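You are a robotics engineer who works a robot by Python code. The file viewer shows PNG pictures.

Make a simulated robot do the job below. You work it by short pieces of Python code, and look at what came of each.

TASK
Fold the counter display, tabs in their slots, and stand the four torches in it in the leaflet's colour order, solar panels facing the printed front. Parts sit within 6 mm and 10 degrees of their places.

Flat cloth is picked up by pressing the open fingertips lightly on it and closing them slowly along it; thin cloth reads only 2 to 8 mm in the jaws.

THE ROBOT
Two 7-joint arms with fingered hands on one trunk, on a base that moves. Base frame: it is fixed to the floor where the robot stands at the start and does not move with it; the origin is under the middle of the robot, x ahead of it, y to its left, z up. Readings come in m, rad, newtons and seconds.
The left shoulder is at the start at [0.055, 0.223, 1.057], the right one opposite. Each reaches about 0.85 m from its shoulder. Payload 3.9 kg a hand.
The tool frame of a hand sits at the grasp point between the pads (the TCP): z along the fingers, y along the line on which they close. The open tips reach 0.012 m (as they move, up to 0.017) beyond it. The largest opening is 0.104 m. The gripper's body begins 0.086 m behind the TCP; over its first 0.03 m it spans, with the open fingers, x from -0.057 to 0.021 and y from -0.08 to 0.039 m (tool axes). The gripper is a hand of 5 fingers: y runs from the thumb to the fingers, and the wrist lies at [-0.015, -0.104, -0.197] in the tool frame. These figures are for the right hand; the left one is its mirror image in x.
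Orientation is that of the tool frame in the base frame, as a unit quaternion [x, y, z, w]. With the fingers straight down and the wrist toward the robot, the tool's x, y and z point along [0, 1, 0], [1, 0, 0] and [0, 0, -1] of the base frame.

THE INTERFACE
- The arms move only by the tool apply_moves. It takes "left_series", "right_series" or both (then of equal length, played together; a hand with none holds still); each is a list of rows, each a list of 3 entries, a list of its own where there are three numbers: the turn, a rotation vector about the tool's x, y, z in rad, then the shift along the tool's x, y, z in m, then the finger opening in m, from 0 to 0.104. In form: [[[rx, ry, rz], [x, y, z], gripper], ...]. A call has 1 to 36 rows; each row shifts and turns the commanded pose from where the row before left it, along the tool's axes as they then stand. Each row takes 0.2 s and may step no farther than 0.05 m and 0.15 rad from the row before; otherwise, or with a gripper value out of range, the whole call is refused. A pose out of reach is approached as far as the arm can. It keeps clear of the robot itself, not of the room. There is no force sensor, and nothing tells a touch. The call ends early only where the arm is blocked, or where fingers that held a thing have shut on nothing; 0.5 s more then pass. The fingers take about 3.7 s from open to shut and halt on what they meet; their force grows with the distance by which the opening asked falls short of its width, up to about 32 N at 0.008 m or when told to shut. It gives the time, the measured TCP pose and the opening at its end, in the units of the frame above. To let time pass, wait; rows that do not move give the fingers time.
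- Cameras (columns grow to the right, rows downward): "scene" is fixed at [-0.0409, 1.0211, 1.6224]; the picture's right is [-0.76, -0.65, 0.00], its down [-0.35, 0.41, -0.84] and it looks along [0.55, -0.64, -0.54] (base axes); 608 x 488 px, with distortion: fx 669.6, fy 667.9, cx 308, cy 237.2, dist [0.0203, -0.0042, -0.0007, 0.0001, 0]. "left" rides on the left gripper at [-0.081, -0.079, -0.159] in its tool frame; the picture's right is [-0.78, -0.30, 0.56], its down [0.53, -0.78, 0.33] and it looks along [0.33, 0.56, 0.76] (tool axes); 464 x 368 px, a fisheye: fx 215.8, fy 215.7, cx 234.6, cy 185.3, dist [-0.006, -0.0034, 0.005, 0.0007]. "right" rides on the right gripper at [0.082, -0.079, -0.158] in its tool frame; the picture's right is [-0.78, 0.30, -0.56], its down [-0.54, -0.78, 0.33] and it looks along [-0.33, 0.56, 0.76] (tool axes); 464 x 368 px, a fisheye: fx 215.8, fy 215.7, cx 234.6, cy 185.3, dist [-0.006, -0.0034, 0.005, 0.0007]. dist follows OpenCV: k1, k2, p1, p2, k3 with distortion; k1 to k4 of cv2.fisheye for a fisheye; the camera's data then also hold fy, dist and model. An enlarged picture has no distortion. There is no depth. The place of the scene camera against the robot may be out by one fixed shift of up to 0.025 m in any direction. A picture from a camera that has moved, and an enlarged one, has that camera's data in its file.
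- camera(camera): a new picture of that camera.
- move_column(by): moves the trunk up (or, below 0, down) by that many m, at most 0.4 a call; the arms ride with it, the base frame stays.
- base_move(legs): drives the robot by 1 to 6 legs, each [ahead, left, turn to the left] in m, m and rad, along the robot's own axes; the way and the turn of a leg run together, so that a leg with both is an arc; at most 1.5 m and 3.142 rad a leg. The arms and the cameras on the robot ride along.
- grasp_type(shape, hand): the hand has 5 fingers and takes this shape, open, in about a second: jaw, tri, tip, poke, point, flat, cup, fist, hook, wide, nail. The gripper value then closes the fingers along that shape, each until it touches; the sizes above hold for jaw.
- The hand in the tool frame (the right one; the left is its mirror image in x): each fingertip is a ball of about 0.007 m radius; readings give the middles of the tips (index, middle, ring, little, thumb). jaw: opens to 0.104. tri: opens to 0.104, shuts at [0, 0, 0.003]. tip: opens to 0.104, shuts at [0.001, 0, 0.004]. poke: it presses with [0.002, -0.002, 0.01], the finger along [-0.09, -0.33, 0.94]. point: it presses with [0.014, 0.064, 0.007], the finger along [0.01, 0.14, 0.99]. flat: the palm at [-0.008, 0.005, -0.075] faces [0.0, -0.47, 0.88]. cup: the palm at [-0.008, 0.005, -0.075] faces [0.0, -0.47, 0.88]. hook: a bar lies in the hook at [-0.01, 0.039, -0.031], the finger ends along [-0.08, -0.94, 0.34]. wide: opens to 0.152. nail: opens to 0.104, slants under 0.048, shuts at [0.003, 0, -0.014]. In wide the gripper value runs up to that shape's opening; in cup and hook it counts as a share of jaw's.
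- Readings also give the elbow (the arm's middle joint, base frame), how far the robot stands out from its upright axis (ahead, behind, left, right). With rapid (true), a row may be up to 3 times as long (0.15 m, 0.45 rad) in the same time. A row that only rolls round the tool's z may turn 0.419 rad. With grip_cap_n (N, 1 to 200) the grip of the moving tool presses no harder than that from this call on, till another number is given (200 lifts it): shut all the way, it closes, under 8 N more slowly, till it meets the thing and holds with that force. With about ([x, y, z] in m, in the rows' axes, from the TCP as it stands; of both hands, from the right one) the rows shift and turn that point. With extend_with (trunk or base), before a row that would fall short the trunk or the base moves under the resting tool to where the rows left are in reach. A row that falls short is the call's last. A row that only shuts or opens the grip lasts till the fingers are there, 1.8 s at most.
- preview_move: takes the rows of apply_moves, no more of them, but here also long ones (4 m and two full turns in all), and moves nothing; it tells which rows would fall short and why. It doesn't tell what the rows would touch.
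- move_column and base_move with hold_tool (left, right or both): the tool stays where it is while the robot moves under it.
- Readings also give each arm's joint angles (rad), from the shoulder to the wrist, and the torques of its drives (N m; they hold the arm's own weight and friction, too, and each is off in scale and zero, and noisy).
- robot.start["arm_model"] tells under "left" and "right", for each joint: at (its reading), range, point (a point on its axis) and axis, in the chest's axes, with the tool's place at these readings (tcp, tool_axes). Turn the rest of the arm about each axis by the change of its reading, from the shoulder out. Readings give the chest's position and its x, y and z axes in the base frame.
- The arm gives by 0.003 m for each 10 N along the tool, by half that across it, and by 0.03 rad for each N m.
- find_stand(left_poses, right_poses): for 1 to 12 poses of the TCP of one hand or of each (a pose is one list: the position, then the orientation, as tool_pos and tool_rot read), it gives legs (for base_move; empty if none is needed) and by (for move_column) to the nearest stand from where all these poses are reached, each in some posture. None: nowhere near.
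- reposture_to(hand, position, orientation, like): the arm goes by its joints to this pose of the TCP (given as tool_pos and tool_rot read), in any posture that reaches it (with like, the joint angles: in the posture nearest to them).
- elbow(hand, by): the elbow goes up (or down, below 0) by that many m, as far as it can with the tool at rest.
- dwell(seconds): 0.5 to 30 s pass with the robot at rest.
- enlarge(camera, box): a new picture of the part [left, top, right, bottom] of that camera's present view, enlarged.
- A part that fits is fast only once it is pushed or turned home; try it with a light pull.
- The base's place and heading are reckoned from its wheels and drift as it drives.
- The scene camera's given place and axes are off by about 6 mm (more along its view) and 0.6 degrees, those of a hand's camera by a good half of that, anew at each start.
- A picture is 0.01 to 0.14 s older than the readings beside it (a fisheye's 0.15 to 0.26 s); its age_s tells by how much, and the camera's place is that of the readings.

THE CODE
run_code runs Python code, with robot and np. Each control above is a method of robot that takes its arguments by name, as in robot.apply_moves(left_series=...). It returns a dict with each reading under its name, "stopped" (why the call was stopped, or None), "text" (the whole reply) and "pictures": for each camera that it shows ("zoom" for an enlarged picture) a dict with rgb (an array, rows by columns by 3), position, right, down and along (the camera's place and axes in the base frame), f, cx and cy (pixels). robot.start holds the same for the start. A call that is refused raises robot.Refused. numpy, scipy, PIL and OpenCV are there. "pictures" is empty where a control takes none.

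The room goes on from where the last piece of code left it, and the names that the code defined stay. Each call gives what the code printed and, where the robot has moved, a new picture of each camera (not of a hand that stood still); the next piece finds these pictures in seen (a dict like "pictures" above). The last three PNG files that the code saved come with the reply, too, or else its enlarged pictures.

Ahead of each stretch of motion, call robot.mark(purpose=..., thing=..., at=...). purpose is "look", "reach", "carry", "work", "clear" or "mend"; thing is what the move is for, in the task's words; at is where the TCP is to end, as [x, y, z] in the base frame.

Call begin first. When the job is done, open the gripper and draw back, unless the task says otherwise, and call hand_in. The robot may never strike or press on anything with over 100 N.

Request:
begin()

```text
The code runs in /workdir/runs/start0.
t: 0.0
left_tool_pos: [0.4874, 0.2895, 1.138]
left_tool_rot: [0.707, 0.707, -0.001, 0.0]
left_grip_width: 0.1036
left_shape: jaw
left_fingertips: [[-0.006, 0.0585, 0.0029], [0.0103, 0.0593, 0.0044], [0.0275, 0.0596, 0.0], [0.043, 0.0573, -0.0189], [-0.0004, -0.0586, 0.0017]]
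left_joint angles: [1.866, 0.862, -0.757, 1.742, 1.292, -2.012, 0.682]
left_joint torques: [12.43, -0.42, 5.73, -0.17, -0.39, 1.06, -0.02]
left_elbow: [0.2729, 0.4622, 1.1023]
right_tool_pos: [0.591, -0.1684, 1.1339]
right_tool_rot: [0.708, 0.707, -0.001, -0.001]
right_grip_width: 0.1036
right_shape: jaw
right_fingertips: [[0.0058, 0.0577, 0.0025], [-0.0109, 0.0587, 0.0045], [-0.0282, 0.0587, 0.0001], [-0.0431, 0.0577, -0.0186], [-0.0007, -0.0593, 0.0019]]
right_joint angles: [2.009, 0.518, -1.08, 1.377, -1.948, 1.791, -2.403]
right_joint torques: [16.4, -1.48, 5.86, 0.17, -0.44, -0.53, -0.23]
right_elbow: [0.3323, -0.3705, 1.1496]
trunk travel left (down, up): [-0.181, 0.211]
robot x, y, heading: [0.0033, 0.0001, -0.001]
stands out: [0.668, 0.421, 0.544, 0.449]
chest position: [0.0183, 0.0009, 1.0631]
chest axes: [[0.9871, -0.0001, -0.1602], [0.0, 1.0, -0.0006], [0.1602, 0.0006, 0.9871]]
at 0 s; pictures: scene, right, left
```

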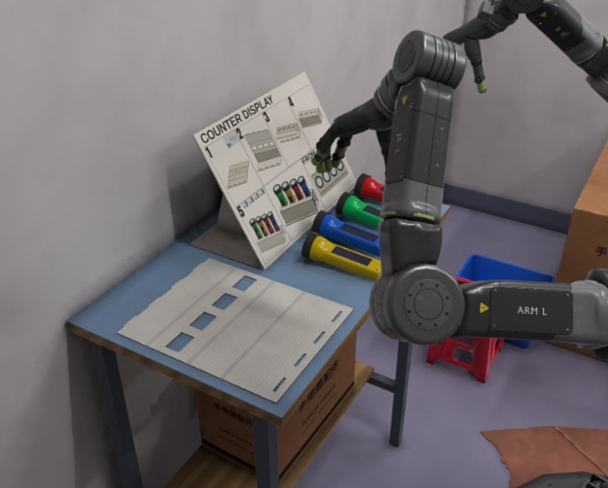

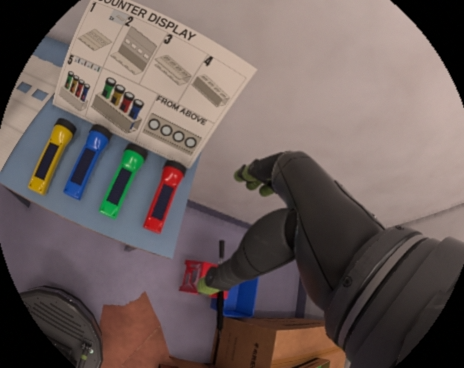

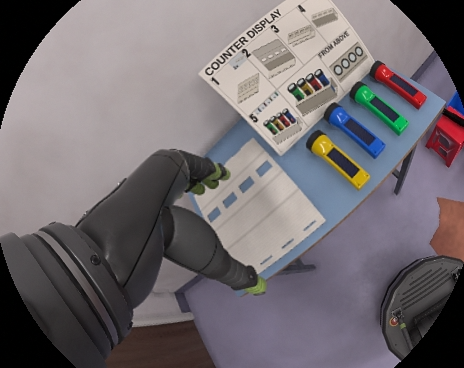

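```python
print(robot.start.keys())
for k,v in robot.start['pictures'].items():
    print(k,{a:b for a,b in v.items() if a!='rgb'})
print(robot.start['arm_model'])
from PIL import Image
def zoom(cam,box,name=None):
    r=robot.enlarge(camera=cam,box=box)
    p=r['pictures']['zoom']
    if name: Image.fromarray(p['rgb']).save(name)
    return p
z1=zoom('scene',[190,65,370,275],'a.png')
z2=zoom('right',[45,0,265,175],'b.png')
z3=zoom('left',[190,0,385,160],'c.png')
print({a:b for a,b in z1.items() if a!='rgb'}, z1['rgb'].shape)
```

```text
dict_keys(['stopped', 'text', 't', 'left_tool_pos', 'left_tool_rot', 'left_grip_width', 'left_shape', 'left_fingertips', 'left_joint angles', 'left_joint torques', 'left_elbow', 'right_tool_pos', 'right_tool_rot', 'right_grip_width', 'right_shape', 'right_fingertips', 'right_joint angles', 'right_joint torques', 'right_elbow', 'trunk travel left (down, up)', 'robot x, y, heading', 'stands out', 'chest position', 'chest axes', 'pictures', 'arm_model'])
scene {'position': array([-0.0409,  1.0211,  1.6224]), 'right': array([-0.7584, -0.6518,  0.    ]), 'down': array([-0.3503,  0.4075, -0.8433]), 'along': array([ 0.5497, -0.6396, -0.5374]), 'f': 669.6, 'cx': 308.0, 'cy': 237.2, 'fy': 667.9, 'dist': array([ 0.0203, -0.0042, -0.0007,  0.0001,  0.    ]), 'model': 'radial', 'age_s': 0.091}
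right {'position': array([ 0.5144, -0.0859,  1.2943]), 'right': array([ 0.2965, -0.7764,  0.5562]), 'down': array([-0.7774, -0.5345, -0.3317]), 'along': array([ 0.5548, -0.334 , -0.762 ]), 'f': 215.8, 'cx': 234.6, 'cy': 185.3, 'fy': 215.7, 'dist': array([-0.006 , -0.0034,  0.005 ,  0.0007]), 'model': 'fisheye', 'age_s': 0.241}
left {'position': array([0.4088, 0.2079, 1.2979]), 'right': array([-0.296 , -0.7758, -0.5573]), 'down': array([-0.7771,  0.5349, -0.3317]), 'along': array([ 0.5555,  0.3349, -0.7611]), 'f': 215.8, 'cx': 234.6, 'cy': 185.3, 'fy': 215.7, 'dist': array([-0.006 , -0.0034,  0.005 ,  0.0007]), 'model': 'fisheye', 'age_s': 0.221}
{'left': {'at': [1.86593, 0.86167, -0.75817, 1.74219, 1.29189, -2.01219, 0.68312], 'range': [[-1.15192, 2.96706], [-0.40143, 2.56563], [-2.56563, 2.56563], [0.03491, 2.51327], [-2.86234, 2.86234], [-2.00713, 2.00713], [-3.00197, 3.00197]], 'point': [[0.0375, 0.1529, 0.0004], [0.0375, 0.2224, 0.0005], [0.0987, 0.297, 0.0193], [0.2471, 0.462, 0.0801], [0.2774, 0.4202, 0.1643], [0.3136, 0.3028, 0.3292], [0.3533, 0.3028, 0.2912]], 'axis': [[0.0001, -1.0, -0.0006], [-0.2931, -0.0006, 0.9561], [-0.6225, -0.7589, -0.1913], [0.7284, -0.4724, -0.4963], [-0.1759, 0.5711, -0.8018], [-0.436, -0.7754, -0.4567], [-0.7228, -0.0006, 0.691]], 'slides': [False, False, False, False, False, False, False], 'tcp': [0.4485, 0.2879, 0.1514], 'tool_axes': [[-0.0002, 1.0, 0.0006], [0.9869, 0.0001, 0.1614], [0.1614, 0.0006, -0.9869]]}, 'right': {'at': [2.00975, 0.51819, -1.08018, 1.37706, -1.94849, 1.79053, -2.40384], 'range': [[-1.15192, 2.96706], [-0.40143, 2.56563], [-2.56563, 2.56563], [0.03491, 2.51327], [-2.86234, 2.86234], [-2.00713, 2.00713], [-3.00197, 3.00197]], 'point': [[0.0375, -0.1542, 0.0003], [0.0375, -0.2237, 0.0002], [0.1147, -0.2724, 0.0366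], [0.2988, -0.3707, 0.1339], [0.3465, -0.3199, 0.2039], [0.4167, -0.185, 0.3423], [0.4564, -0.1849, 0.3043]], 'axis': [[0.0001, -1.0, -0.0006], [0.427, 0.0006, -0.9042], [0.7856, -0.4955, 0.3707], [-0.5876, -0.4097, 0.6977], [0.3415, 0.6562, 0.6729], [-0.4651, 0.7401, -0.4857], [0.7227, 0.0006, -0.6912]], 'slides': [False, False, False, False, False, False, False], 'tcp': [0.5516, -0.1698, 0.1645], 'tool_axes': [[-0.0002, 1.0, 0.0006], [0.9869, 0.0001, 0.1612], [0.1612, 0.0006, -0.9869]]}}
{'position': array([-0.0409,  1.0211,  1.6224]), 'right': array([-0.7584, -0.6518,  0.    ]), 'down': array([-0.3503,  0.4075, -0.8433]), 'along': array([ 0.5497, -0.6396, -0.5374]), 'f': 1548.9, 'cx': 368.6, 'cy': 398.5, 'age_s': 0.091} (486, 608, 3)
at 0 s; pictures: a.png, b.png, c.png
```

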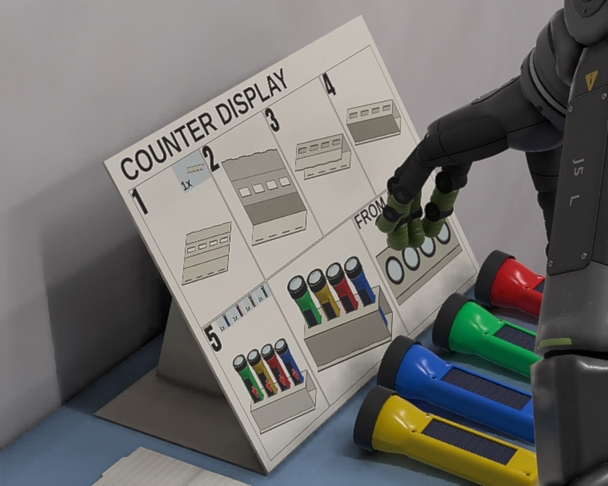

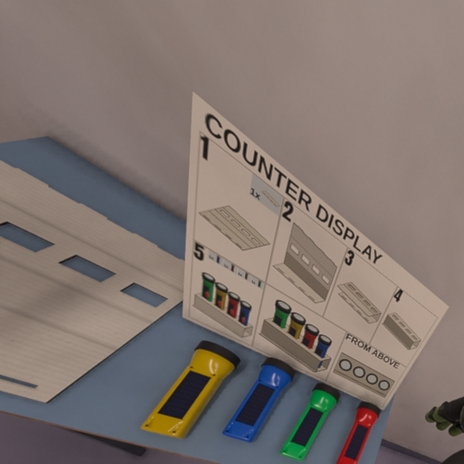

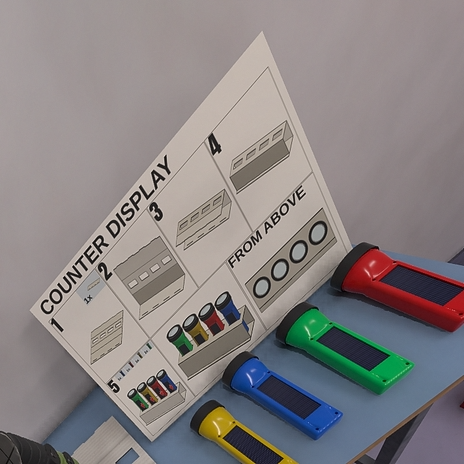

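```python
def montage(ps,name,cols=2,scale=1):
    ims=[p['rgb'] if isinstance(p,dict) else p for p in ps]
    h=max(i.shape[0] for i in ims); w=max(i.shape[1] for i in ims)
    rows=(len(ims)+cols-1)//cols
    M=np.zeros((rows*h,cols*w,3),np.uint8)
    for k,i in enumerate(ims):
        M[(k//cols)*h:(k//cols)*h+i.shape[0],(k%cols)*w:(k%cols)*w+i.shape[1]]=i
    im=Image.fromarray(M)
    if scale!=1: im=im.resize((int(im.width*scale),int(im.height*scale)),Image.LANCZOS)
    im.save(name)
montage([zoom('right',b) for b in [[70,10,130,65],[110,15,170,75],[145,40,205,95],[180,60,240,115]]],'a.png',scale=1.3)
montage([zoom('left',b) for b in [[225,65,270,110],[250,35,305,85],[280,20,325,60],[305,0,345,40],[255,95,310,150],[285,65,345,120]]],'b.png',cols=3)
montage([zoom('scene',b) for b in [[215,150,265,195],[238,122,292,175],[270,115,310,150],[295,100,330,135]]],'c.png')
```

```text
at 0 s; pictures: a.png, b.png, c.png
```

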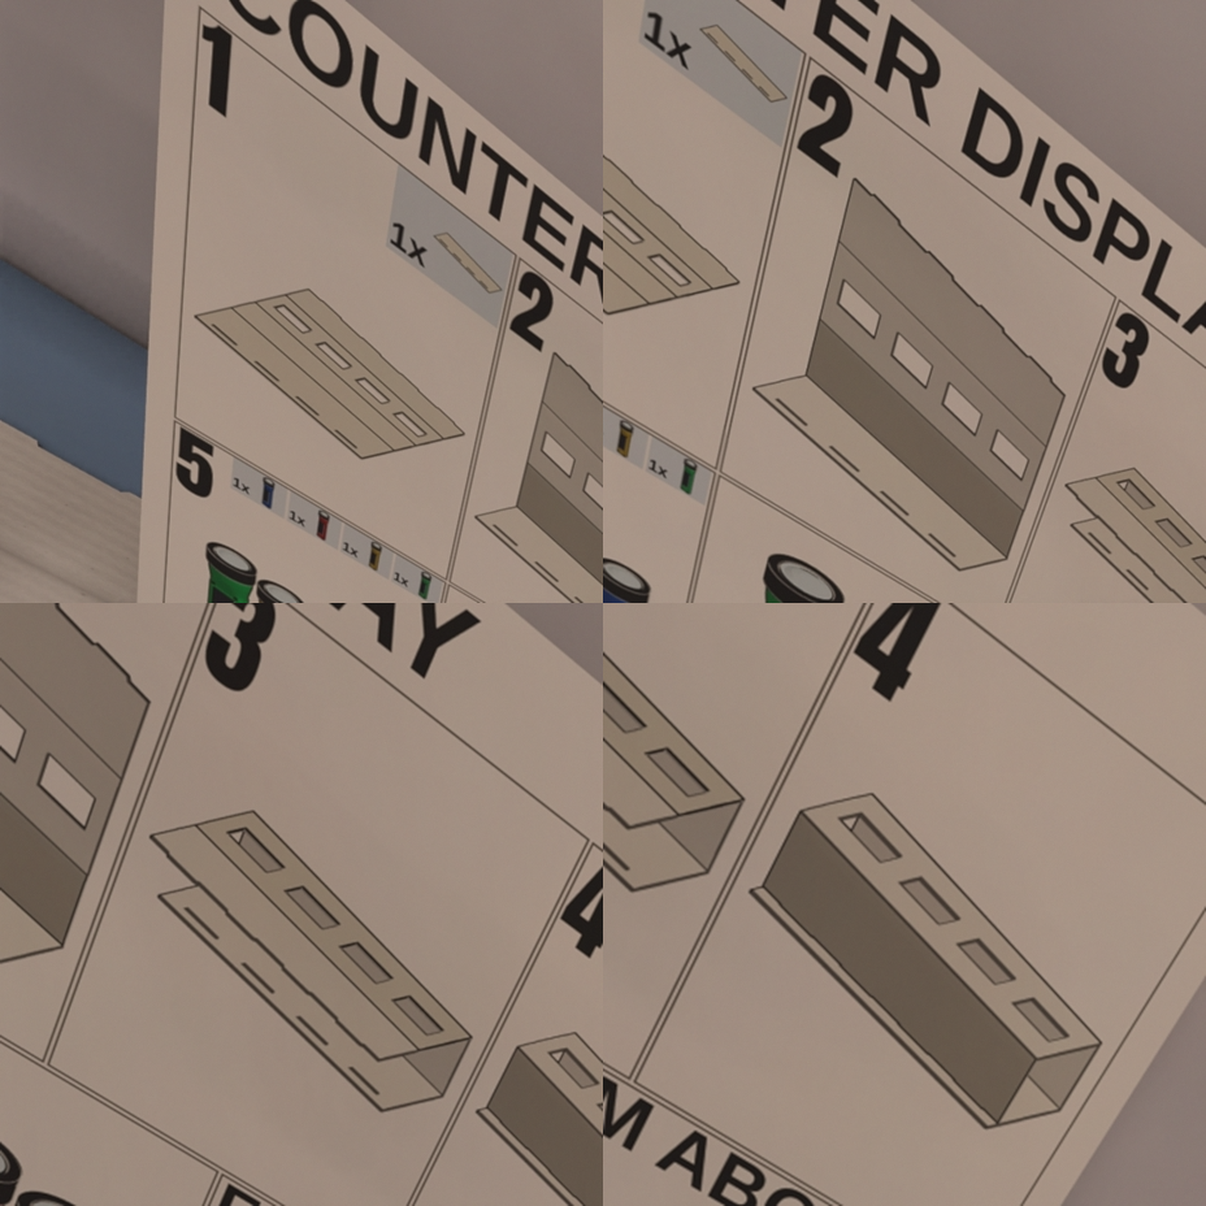

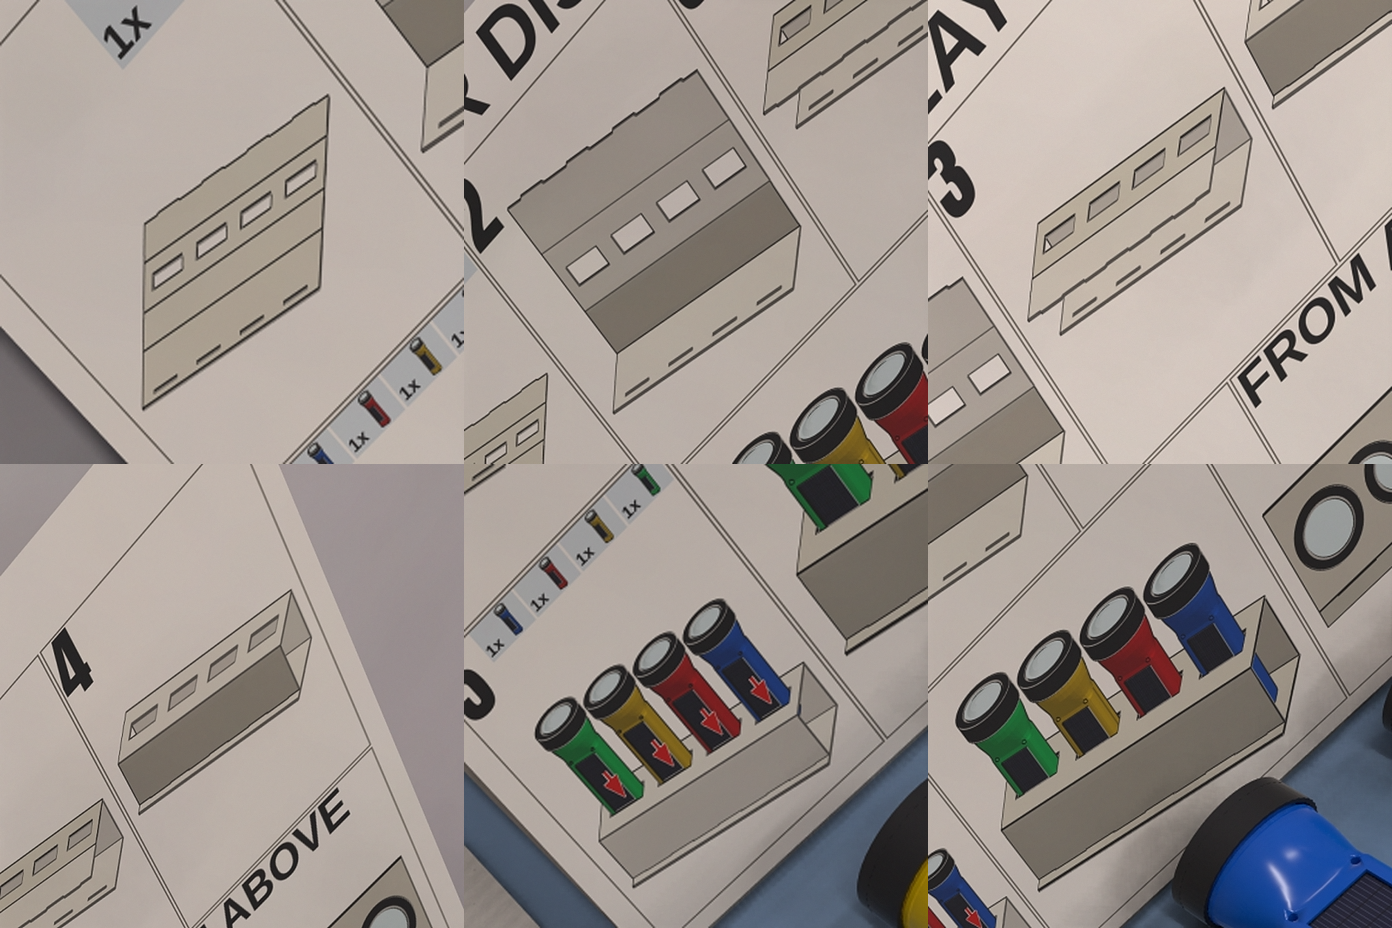

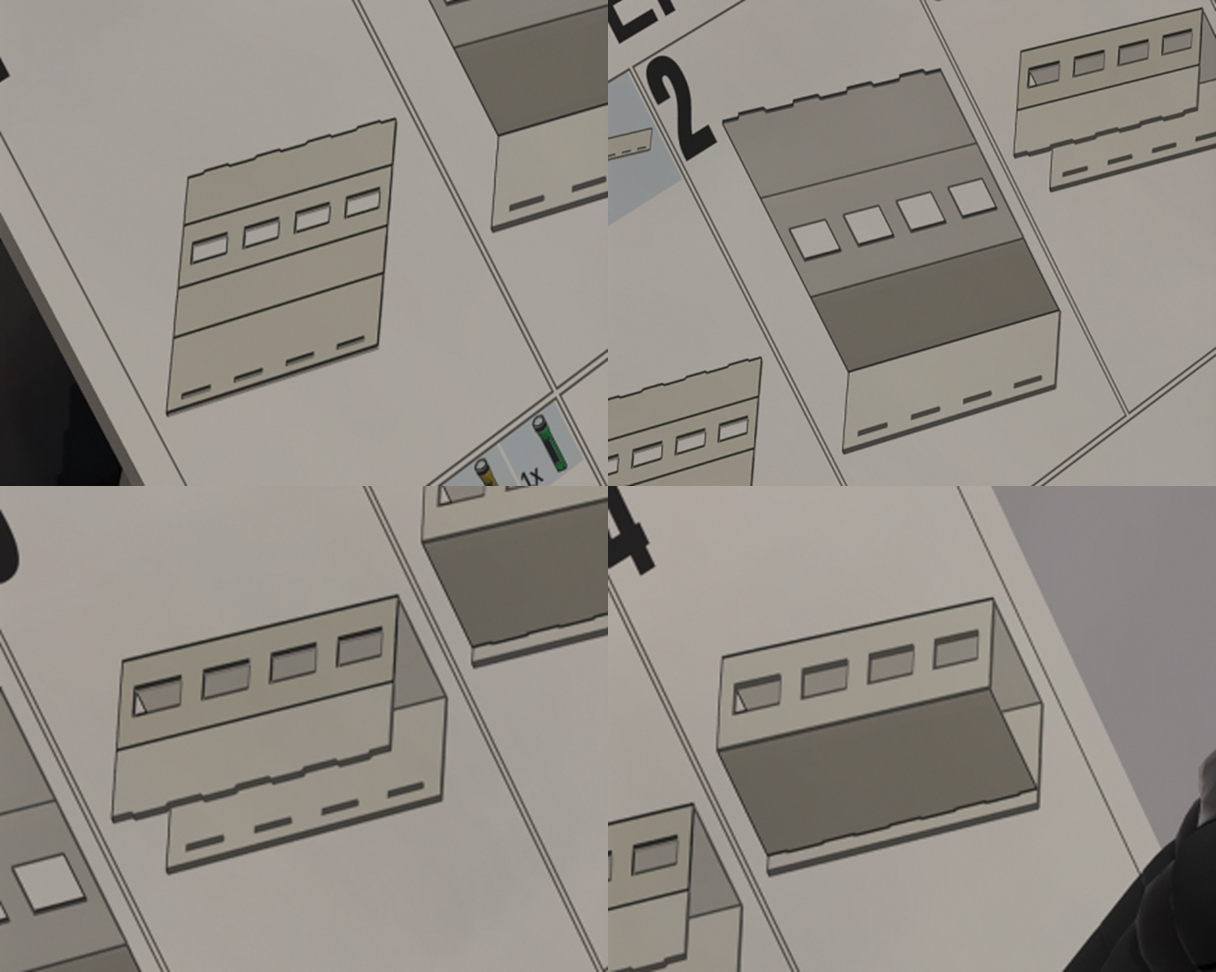

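```python
zs=zoom('scene',[105,235,365,415],'a.png')
zl=zoom('left',[180,125,340,285],'b.png')
zr=zoom('right',[0,40,80,180],'c.png')
for n in 'abc':
    im=Image.open(n+'.png'); im.resize((im.width*2,im.height*2),Image.LANCZOS).save(n+'.png')
```

```text
at 0 s; pictures: a.png, b.png, c.png
```

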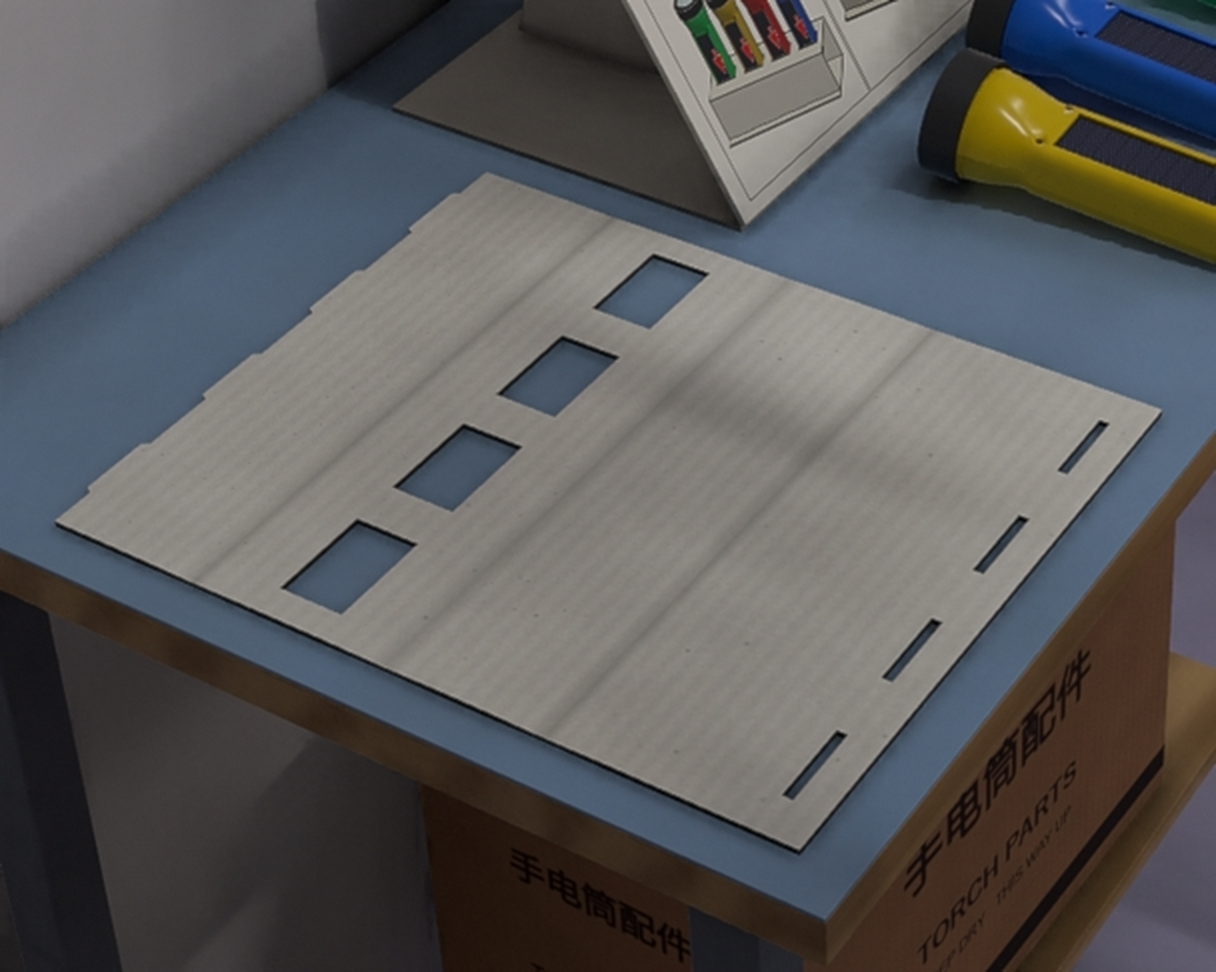

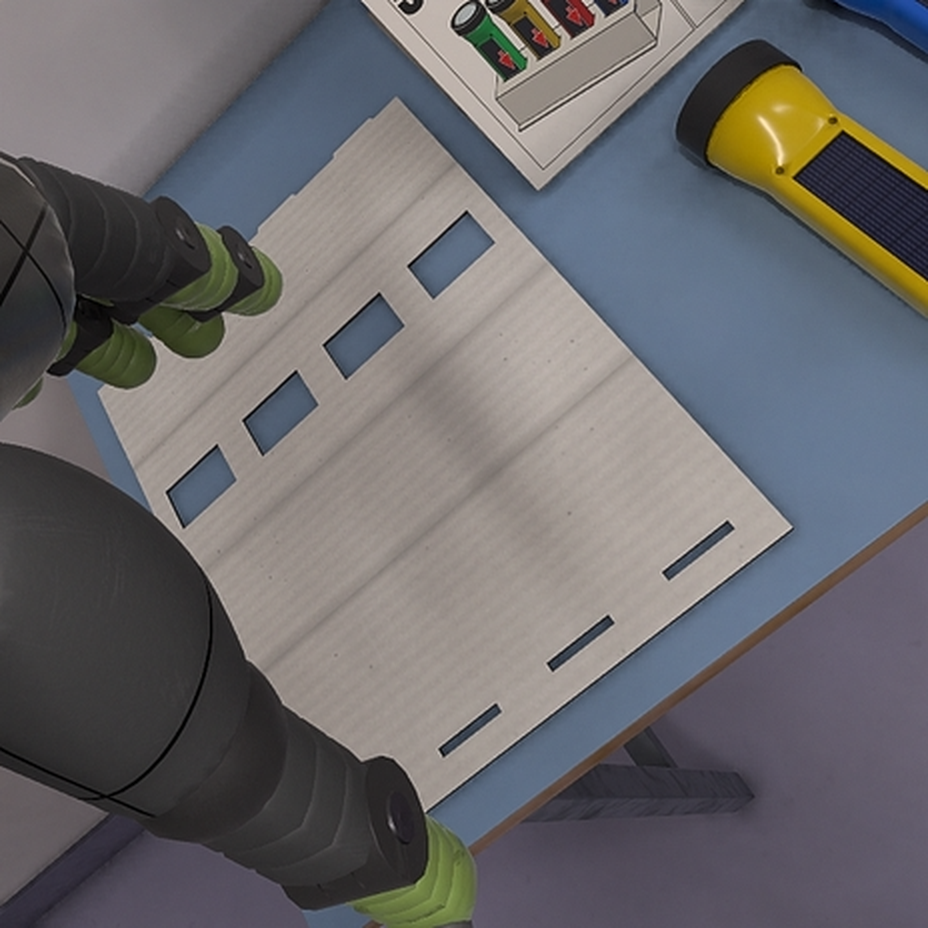

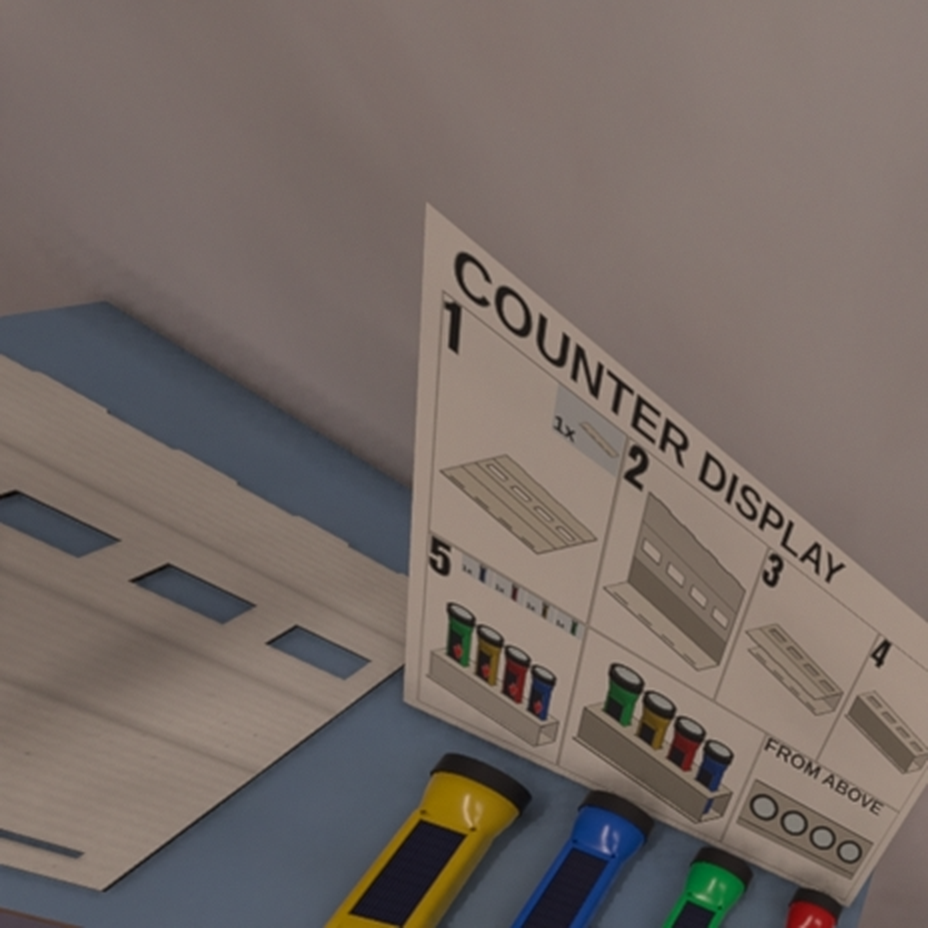

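```python
import cv2
from scipy.spatial.transform import Rotation as Rot
np.set_printoptions(precision=4,suppress=True,linewidth=150)
def ray(p,u,v):
    fy=p.get('fy',p['f'])
    K=np.array([[p['f'],0,p['cx']],[0,fy,p['cy']],[0,0,1.]])
    m=p.get('model')
    pt=np.array([[[u,v]]],float)
    if m=='fisheye': x,y=cv2.fisheye.undistortPoints(pt,K,np.array(p['dist'],float))[0,0]
    elif m=='radial': x,y=cv2.undistortPoints(pt,K,np.array(p['dist'],float))[0,0]
    else: x,y=(u-p['cx'])/p['f'],(v-p['cy'])/fy
    d=x*np.array(p['right'])+y*np.array(p['down'])+np.array(p['along'])
    return np.array(p['position'],float),d/np.linalg.norm(d)
def proj(p,P):
    P=np.atleast_2d(np.array(P,float))-np.array(p['position'])
    c=np.stack([P@p['right'],P@p['down'],P@p['along']],1)
    fy=p.get('fy',p['f']); m=p.get('model')
    if m=='fisheye':
        r=np.hypot(c[:,0],c[:,1])+1e-12; th=np.arctan2(r,c[:,2]); k=p['dist']
        td=th*(1+k[0]*th**2+k[1]*th**4+k[2]*th**6+k[3]*th**8)
        x=c[:,0]/r*td; y=c[:,1]/r*td
    else:
        x=c[:,0]/c[:,2]; y=c[:,1]/c[:,2]
        if m=='radial':
            k1,k2,p1,p2,k3=p['dist']; r2=x*x+y*y; s=1+k1*r2+k2*r2**2+k3*r2**3
            x,y=x*s+2*p1*x*y+p2*(r2+2*x*x), y*s+p1*(r2+2*y*y)+2*p2*x*y
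    return np.stack([x*p['f']+p['cx'],y*fy+p['cy']],1)
def tri(*obs):
    A=np.zeros((3,3));b=np.zeros(3);R=[]
    for p,u,v in obs:
        o,d=ray(p,u,v);M=np.eye(3)-np.outer(d,d);A+=M;b+=M@o;R.append((o,M))
    X=np.linalg.solve(A,b)
    return X,[round(float(np.linalg.norm(M@(X-o))),4) for o,M in R]
def onz(p,u,v,z):
    o,d=ray(p,u,v);return o+d*(z-o[2])/d[2]
h=lambda u,v:(u/2-.25,v/2-.25)
pts={'nearR':((1161,411),(793,528),(103,890)),
'farR':((487,172),(397,96),None),
'h4a':((654,255),(468,210),None),
'h4b':((709,273),(495,242),None),
'h4c':((649,328),(434,299),None),
'h4d':((595,307),(407,265),None),
'h1d':((282,589),(165,492),None),
'h1b':((416,544),(236,478),None),
'leaf':((742,227),(538,189),None),
's4':((1108,423),(734,527),(83,853))}
for k,(a,b,c) in pts.items():
    print(k,tri((zs,*h(*a)),(zl,*h(*b))), tri((zr,*h(*c)),(zl,*h(*b))) if c else '')
for k,b,c in [('h4a',(468,210),(370,660)),('h4b',(495,242),(341,679)),('h4c',(434,299),(266,643)),('h4d',(407,265),(298,625))]:
    print(k,tri((zr,*h(*c)),(zl,*h(*b))))
```

```text
nearR (array([0.5243, 0.2385, 0.8545]), [0.0013, 0.0013]) (array([0.5363, 0.2419, 0.8117]), [0.0005, 0.0005])
farR (array([0.842 , 0.2978, 0.8521]), [0.0044, 0.0044]) 
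h4a (array([0.7453, 0.2927, 0.852 ]), [0.003, 0.003]) 
h4b (array([0.7178, 0.288 , 0.8535]), [0.0027, 0.0027]) 
h4c (array([0.7111, 0.3294, 0.8519]), [0.003, 0.003]) 
h4d (array([0.7377, 0.3343, 0.8524]), [0.0027, 0.0027]) 
h1d (array([0.7071, 0.5228, 0.8458]), [0.0024, 0.0024]) 
h1b (array([0.6884, 0.4747, 0.8465]), [0.0022, 0.0022]) 
leaf (array([0.7288, 0.2567, 0.8549]), [0.0028, 0.0028]) 
s4 (array([0.5353, 0.2575, 0.8542]), [0.001, 0.001]) (array([0.5491, 0.2629, 0.8124]), [0.0008, 0.0008])
h4a (array([0.7664, 0.2979, 0.8163]), [0.0015, 0.0015])
h4b (array([0.7375, 0.293 , 0.817 ]), [0.0018, 0.0018])
h4c (array([0.7325, 0.3384, 0.8127]), [0.0012, 0.0012])
h4d (array([0.7613, 0.3437, 0.8127]), [0.0019, 0.0019])
at 0 s; pictures: none, as the robot has not moved
```

```python
import time
t0=time.time()
def full(cam):
    r=robot.camera(camera=cam); return r['pictures'][cam], r
def tiles(cam,box,size):
    l,t,r,b=box; out=[]
    W,H=(608,488) if cam=='scene' else (464,368)
    sx,sy=(size,int(size*0.8)) if cam=='scene' else (size,size)
    nx=max(1,int(np.ceil((r-l)/sx*1.1))); ny=max(1,int(np.ceil((b-t)/sy*1.1)))
    for x in np.linspace(l,max(l,r-sx),nx):
        for y in np.linspace(t,max(t,b-sy),ny):
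            x0=int(min(max(x,0),W-sx)); y0=int(min(max(y,0),H-sy))
            out.append(zoom(cam,[x0,y0,x0+sx,y0+sy]))
    return out
V0={'scene':tiles('scene',[60,60,460,430],150),'left':tiles('left',[180,0,450,285],90),'right':tiles('right',[0,0,260,262],90)}
print({k:len(v) for k,v in V0.items()},time.time()-t0)
def ortho(ts,O,U,Vv,nu,nv,corr=None):
    uu,vv=np.meshgrid(np.arange(nu),np.arange(nv))
    P=np.array(O)+uu.reshape(-1,1)*np.array(U)+vv.reshape(-1,1)*np.array(Vv)
    out=np.zeros((nv,nu,3),np.uint8);best=np.full((nv,nu),0.)
    for p in ts:
        q=corr(p) if corr else p
        uv=proj(q,P).reshape(nv,nu,2).astype(np.float32)
        front=((P-q['position'])@q['along']).reshape(nv,nu)>0
        H,W=p['rgb'].shape[:2]
        m=np.minimum(np.minimum(uv[...,0],W-1-uv[...,0]),np.minimum(uv[...,1],H-1-uv[...,1]))*front
        sel=m>best
        if sel.any():
            im=cv2.remap(p['rgb'],np.clip(uv[...,0],-5,W+5),np.clip(uv[...,1],-5,H+5),cv2.INTER_LINEAR)
            out[sel]=im[sel];best[sel]=m[sel]
    return out
ims=[ortho(V0[c],[1.0,0.65,0.83],[0,-.001,0],[-.001,0,0],850,580) for c in ['scene','left','right']]
for i,n in zip(ims,'abc'): montage([i],n+'.png',cols=1,scale=1.5)
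r=robot.camera(camera='left'); print(r['text'])
```

```text
{'scene': 12, 'left': 16, 'right': 16} 26.631438493728638
taken
at 0 s; pictures: a.png, b.png, c.png
```

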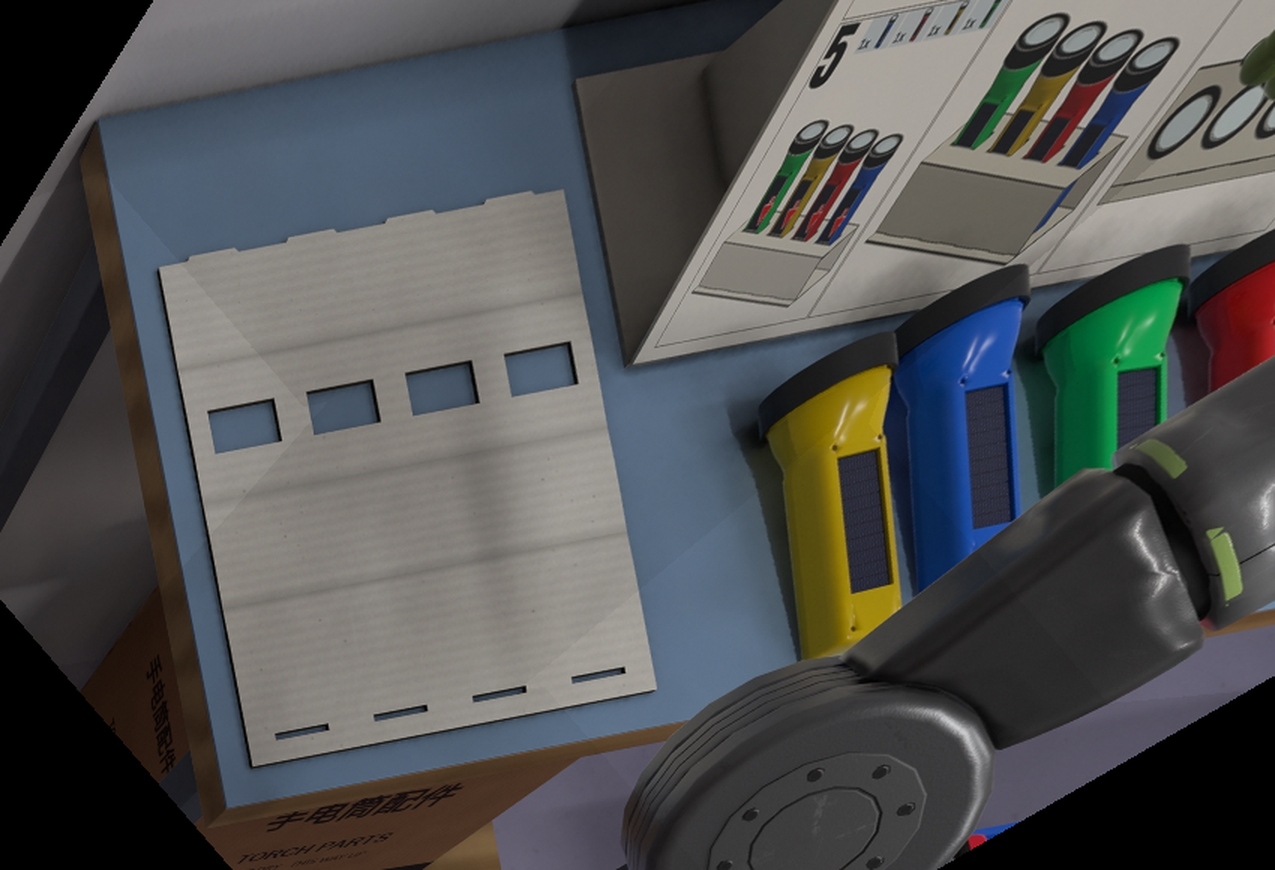

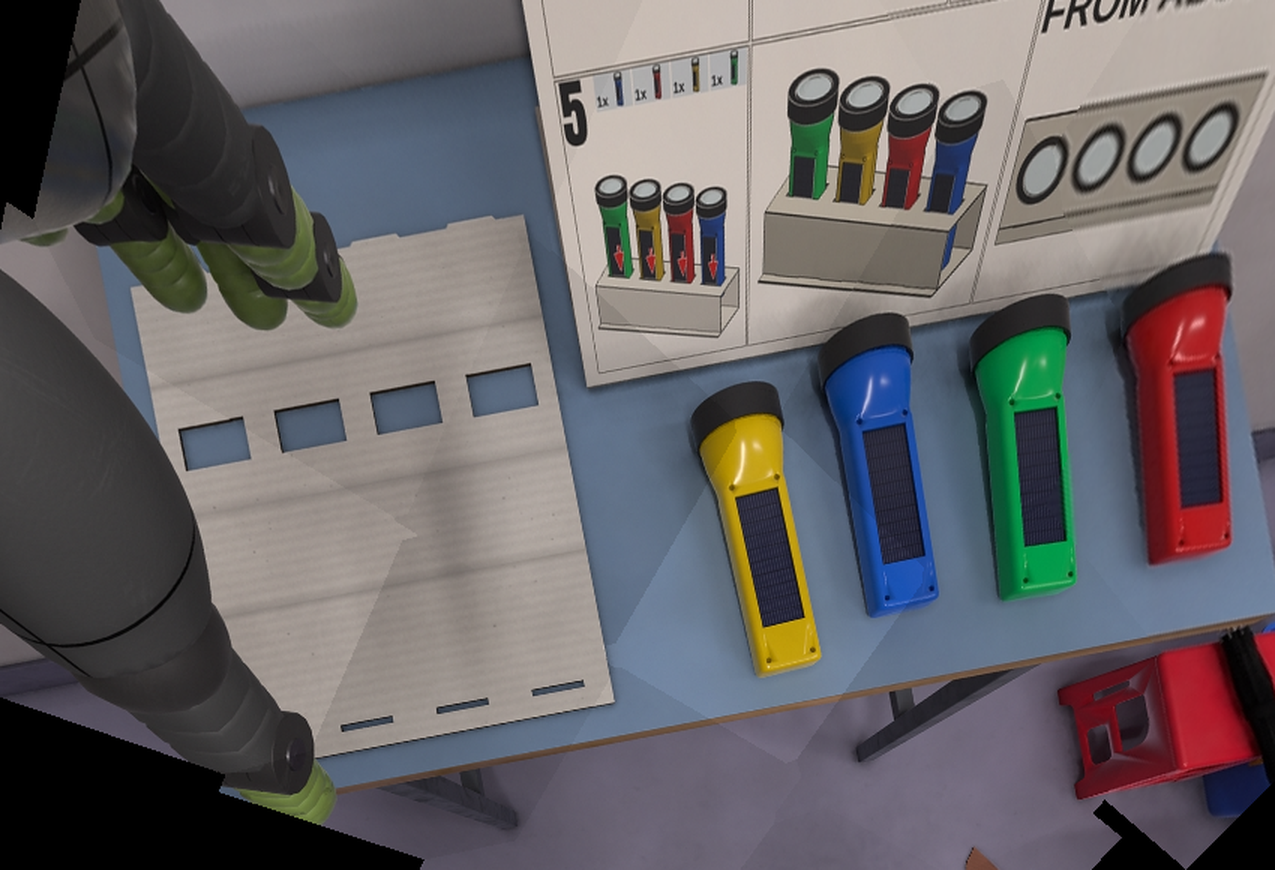

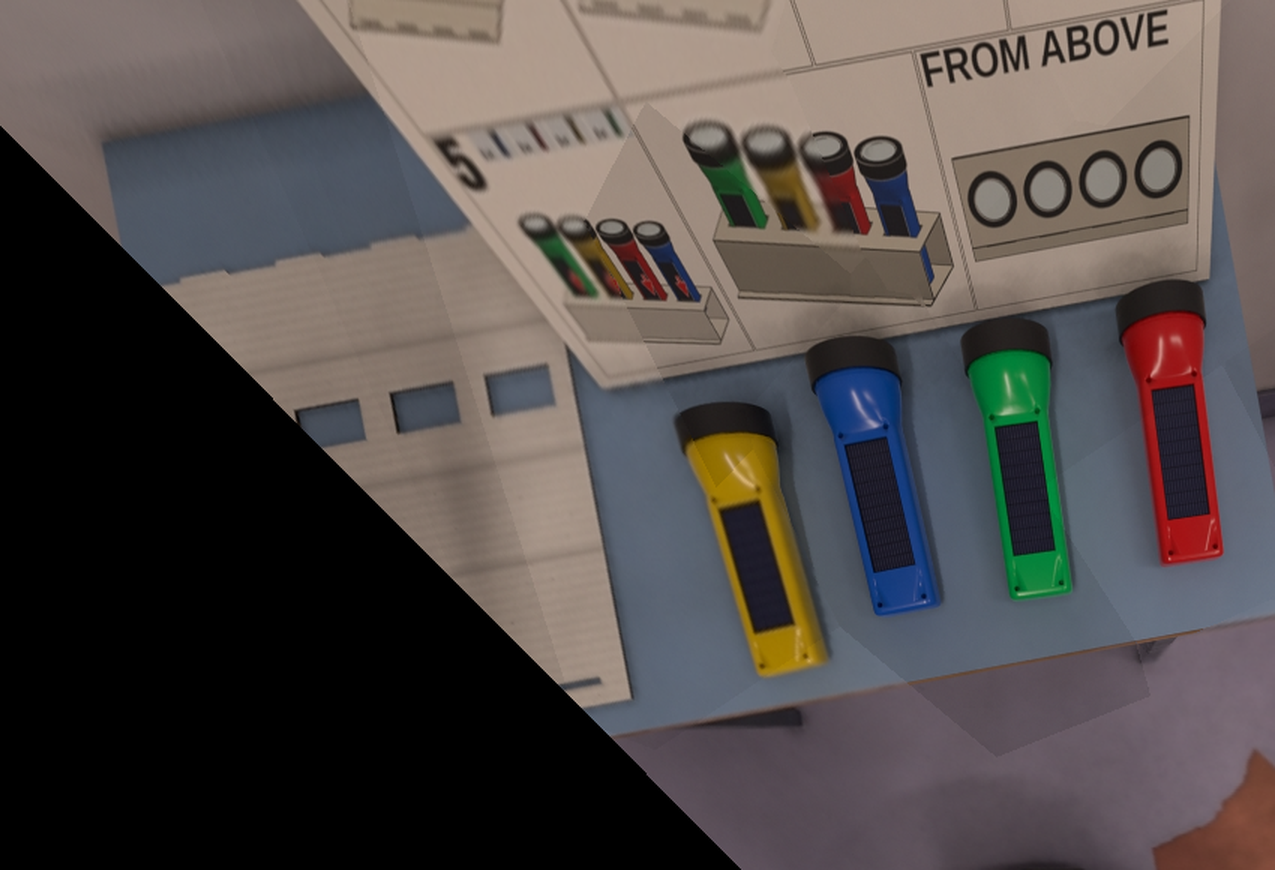

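```python
S=robot.start['pictures']
def mkview(cam,p,ts,epoch=0):
    Rn=np.stack([p['right'],p['down'],p['along']],1); u,_,vt=np.linalg.svd(Rn)
    return dict(cam=cam,pos=np.array(p['position'],float),R=u@vt,tiles=ts,epoch=epoch,pic=p)
views={c+'0':mkview(c,S[c],V0[c],epoch=0) for c in ['scene','left','right']}
def o2P(u,v,O=(1.0,0.65,0.83),s=1.5,res=.001): return np.array([O[0]-((v+.5)/s-.5)*res,O[1]-((u+.5)/s-.5)*res,O[2]])
def triv(*obs):
    A=np.zeros((3,3));b=np.zeros(3)
    for o,d in obs:
        d=d/np.linalg.norm(d);M=np.eye(3)-np.outer(d,d);A+=M;b+=M@o
    return np.linalg.solve(A,b)
# leaflet corners from left/right
TL=tri((z2,193,91),(z3,29,310))[0];TR=tri((z2,449,307),(z3,262,30))[0];BL=tri((z2,182,317),(z3,152,441))[0]
print(TL,TR,BL,np.linalg.norm(TR-TL),np.linalg.norm(BL-TL))
U=(TR-TL)/np.linalg.norm(TR-TL);W=(BL-TL);W-=U*(W@U);W/=np.linalg.norm(W)
LO=TL-U*.02-W*.02
lim={c:ortho(V0[c],LO,U*.0005,W*.0005,950,700) for c in V0}
for c,n in zip(lim,'abc'): Image.fromarray(lim[c]).save(n+'.png')
```

```text
[0.8994 0.2879 1.0804] [ 0.975  -0.1321  1.0805] [0.7482 0.2578 0.8192] 0.4267753995141889 0.3032738021522225
at 0 s; pictures: a.png, b.png, c.png
```

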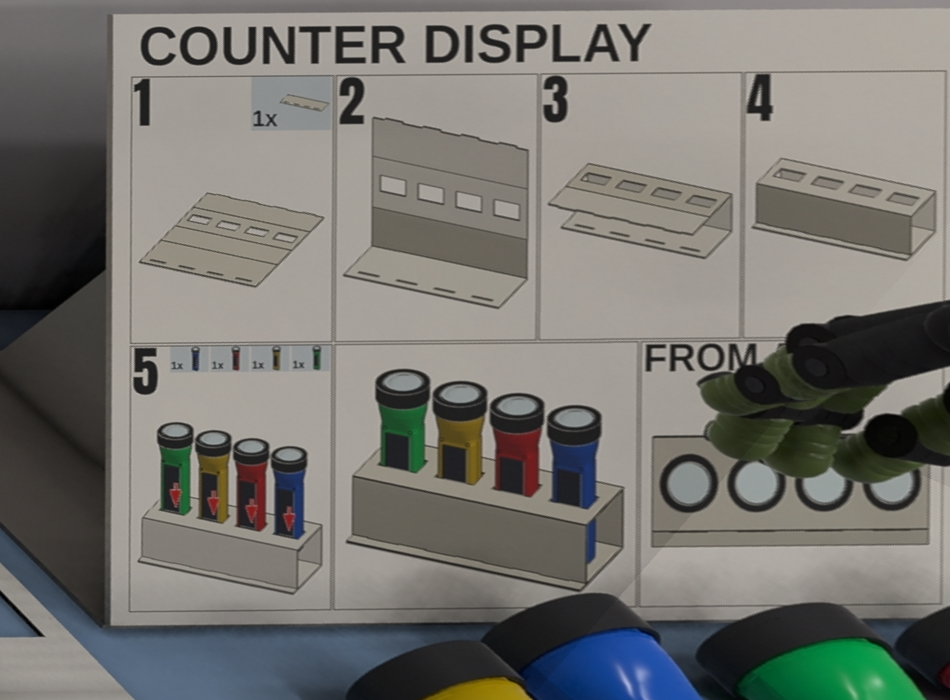

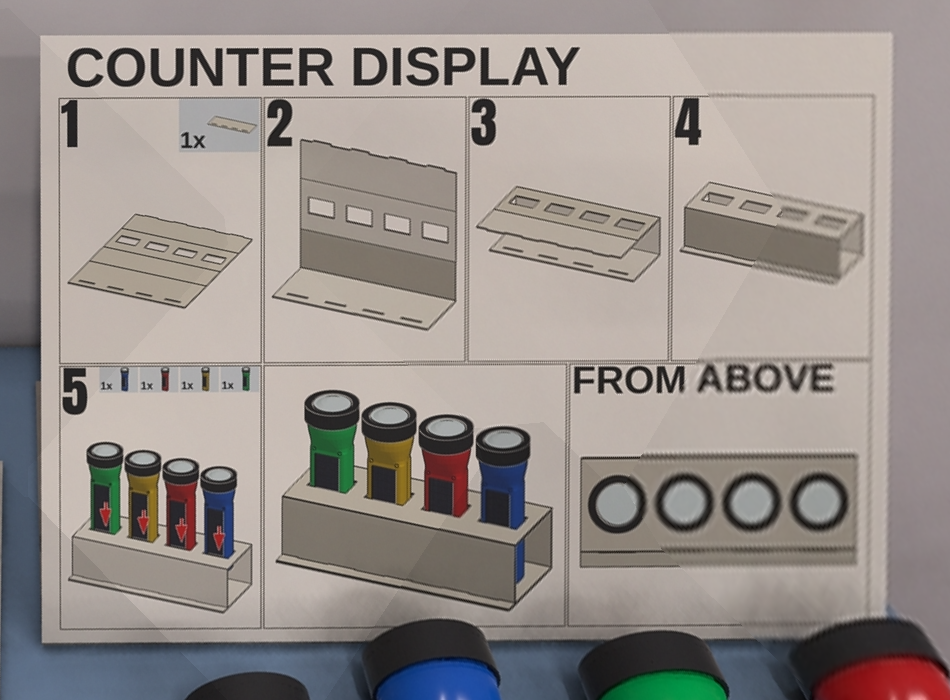

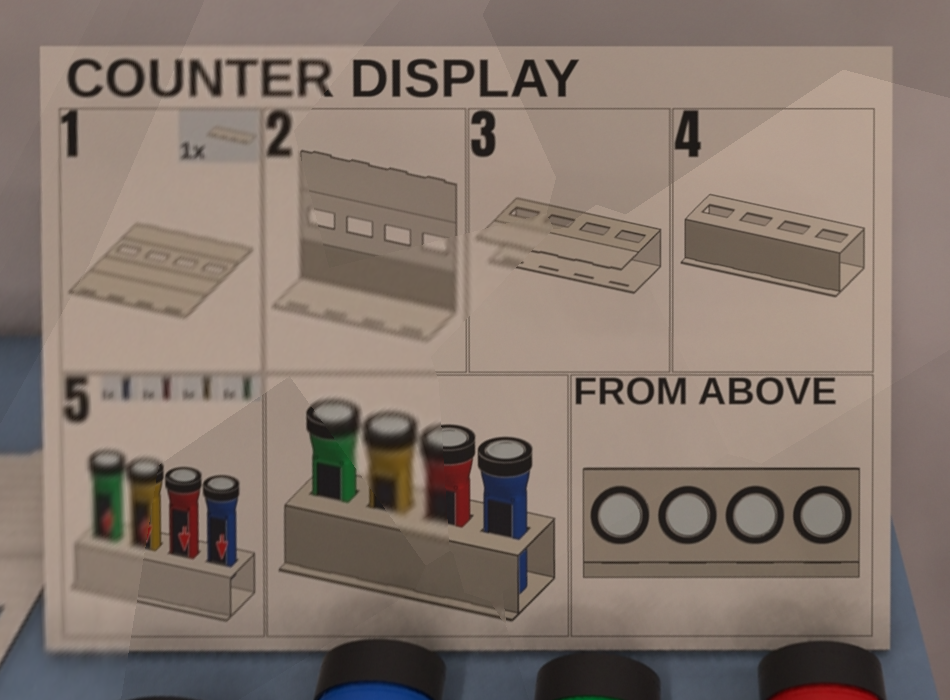

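```python
obs=[] # (view, point name, nominal ray, sigma rad)
def addP(vn,name,P,sig=0.001):
    d=np.array(P)-views[vn]['pos']; obs.append((vn,name,d/np.linalg.norm(d),sig))
def addpx(vn,name,p,u,v,sig=0.001):
    obs.append((vn,name,ray(p,u,v)[1],sig))
def hp(im):
    g=cv2.cvtColor(im,cv2.COLOR_RGB2GRAY).astype(np.float32)
    return cv2.GaussianBlur(g,(0,0),1.2)/(cv2.GaussianBlur(g,(0,0),12)+5)
REF=hp(lim['left'])
LP=[(90,85),(250,95),(480,95),(560,80),(690,125),(130,250),(330,215),(420,300),(620,240),(720,210),(820,250),(90,390),(230,385),(350,430),(500,460),(610,385),(790,385),(125,480),(220,570),(620,500),(810,500),(520,570)]
def match(ref,im,u,v,du=0,dv=0,hw=36,sr=30):
    T=ref[v-hw:v+hw+1,u-hw:u+hw+1]
    im=cv2.copyMakeBorder(im,150,150,150,150,cv2.BORDER_REPLICATE)
    x0,y0=u+du-hw-sr+150,v+dv-hw-sr+150
    C=cv2.matchTemplate(im[y0:y0+2*(hw+sr)+1,x0:x0+2*(hw+sr)+1],T,cv2.TM_CCOEFF_NORMED)
    _,mx,_,(i,j)=cv2.minMaxLoc(C)
    if not(0<i<2*sr and 0<j<2*sr): return None,None,0
    sx=.5*(C[j,i-1]-C[j,i+1])/(C[j,i-1]-2*mx+C[j,i+1]);sy=.5*(C[j-1,i]-C[j+1,i])/(C[j-1,i]-2*mx+C[j+1,i])
    return u+du+i-sr+sx,v+dv+j-sr+sy,mx
LPt=lambda u,v:LO+U*.0005*u+W*.0005*v
for k,(u,v) in enumerate(LP):
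    addP('left0',f'L{k}',LPt(u,v),.0005); s=[]
    for c,du,dv in [('scene',72,-20),('right',0,10)]:
        a,b,m=match(REF,hp(lim[c]),u,v,du,dv); s.append((None if a is None else (round(a-u,1),round(b-v,1)),round(m,2)))
        if m>.85: addP(c+'0',f'L{k}',LPt(a,b),.0005)
    print(k,s)
def tips(r,hand):
    return np.array(r[hand+'_tool_pos'])+Rot.from_quat(r[hand+'_tool_rot']).apply(np.array(r[hand+'_fingertips']))
def draw(p,P,rad=None,col=(255,0,0),im=None):
    im=(p['rgb'].copy() if im is None else im)
    for X,(u,v) in zip(np.atleast_2d(P),proj(p,P)):
        if not(abs(u)<3000 and abs(v)<3000): continue
        r=2 if rad is None else p['f']*rad/np.linalg.norm(X-p['position'])
        cv2.circle(im,(int(u*16),int(v*16)),int(r*16),col,1,cv2.LINE_AA,4)
    return im
f1=zoom('scene',[290,120,380,192]);f2=zoom('scene',[435,35,525,107]);f3=zoom('left',[180,150,240,210]);f4=zoom('left',[225,255,285,315]);f5=zoom('right',[225,150,285,210]);f6=zoom('right',[180,255,240,315])
tl,tr=tips(robot.start,'left'),tips(robot.start,'right')
montage([draw(f1,tl,.007),draw(f2,tr,.007)],'a.png')
montage([draw(f3,tl,.007),draw(f4,tl,.007),draw(f5,tr,.007),draw(f6,tr,.007)],'b.png')
```

```text
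0 [((np.float32(72.7), np.float32(-21.3)), 0.99), ((np.float32(-0.2), np.float32(10.6)), 0.98)]
1 [((np.float32(72.3), np.float32(-22.1)), 0.99), ((np.float32(-0.9), np.float32(11.0)), 0.98)]
2 [((np.float32(71.8), np.float32(-23.1)), 1.0), ((np.float32(-0.6), np.float32(11.8)), 0.99)]
3 [((np.float32(71.8), np.float32(-23.4)), 0.99), ((np.float32(-0.8), np.float32(11.9)), 0.99)]
4 [((np.float32(71.8), np.float32(-24.1)), 0.99), ((np.float32(-0.3), np.float32(12.0)), 0.99)]
5 [((np.float32(71.7), np.float32(-21.0)), 0.98), ((np.float32(1.0), np.float32(9.5)), 0.81)]
6 [((np.float32(71.7), np.float32(-21.9)), 0.99), ((np.float32(0.2), np.float32(10.9)), 0.96)]
7 [((np.float32(71.1), np.float32(-21.9)), 0.99), ((np.float32(-0.5), np.float32(10.1)), 0.91)]
8 [((np.float32(71.8), np.float32(-23.2)), 0.98), ((np.float32(0.8), np.float32(11.7)), 0.96)]
9 [((np.float32(72.1), np.float32(-23.9)), 0.99), ((np.float32(0.6), np.float32(12.1)), 0.99)]
10 [((np.float32(72.4), np.float32(-23.1)), 0.96), ((np.float32(1.1), np.float32(13.2)), 0.96)]
11 [((np.float32(70.7), np.float32(-20.1)), 0.99), ((np.float32(1.6), np.float32(8.5)), 0.95)]
12 [((np.float32(70.9), np.float32(-20.8)), 1.0), ((np.float32(1.1), np.float32(8.8)), 0.96)]
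13 [((np.float32(70.8), np.float32(-21.0)), 1.0), ((np.float32(1.1), np.float32(9.5)), 0.94)]
14 [((np.float32(71.1), np.float32(-21.1)), 0.99), ((np.float32(2.0), np.float32(10.4)), 0.99)]
15 [((np.float32(71.7), np.float32(-22.4)), 0.85), ((np.float32(1.4), np.float32(11.1)), 0.99)]
16 [(None, 0), ((np.float32(2.2), np.float32(12.9)), 0.97)]
17 [((np.float32(70.3), np.float32(-19.7)), 0.99), ((np.float32(2.4), np.float32(8.5)), 0.96)]
18 [((np.float32(70.0), np.float32(-19.2)), 0.99), ((np.float32(2.9), np.float32(8.2)), 0.99)]
19 [((np.float32(71.6), np.float32(-20.8)), 0.96), ((np.float32(2.6), np.float32(10.8)), 0.98)]
20 [((np.float32(72.9), np.float32(-20.4)), 0.5), ((np.float32(3.2), np.float32(12.8)), 0.99)]
21 [((np.float32(71.2), np.float32(-19.8)), 0.95), ((np.float32(3.0), np.float32(10.1)), 0.99)]
at 0 s; pictures: a.png, b.png
```

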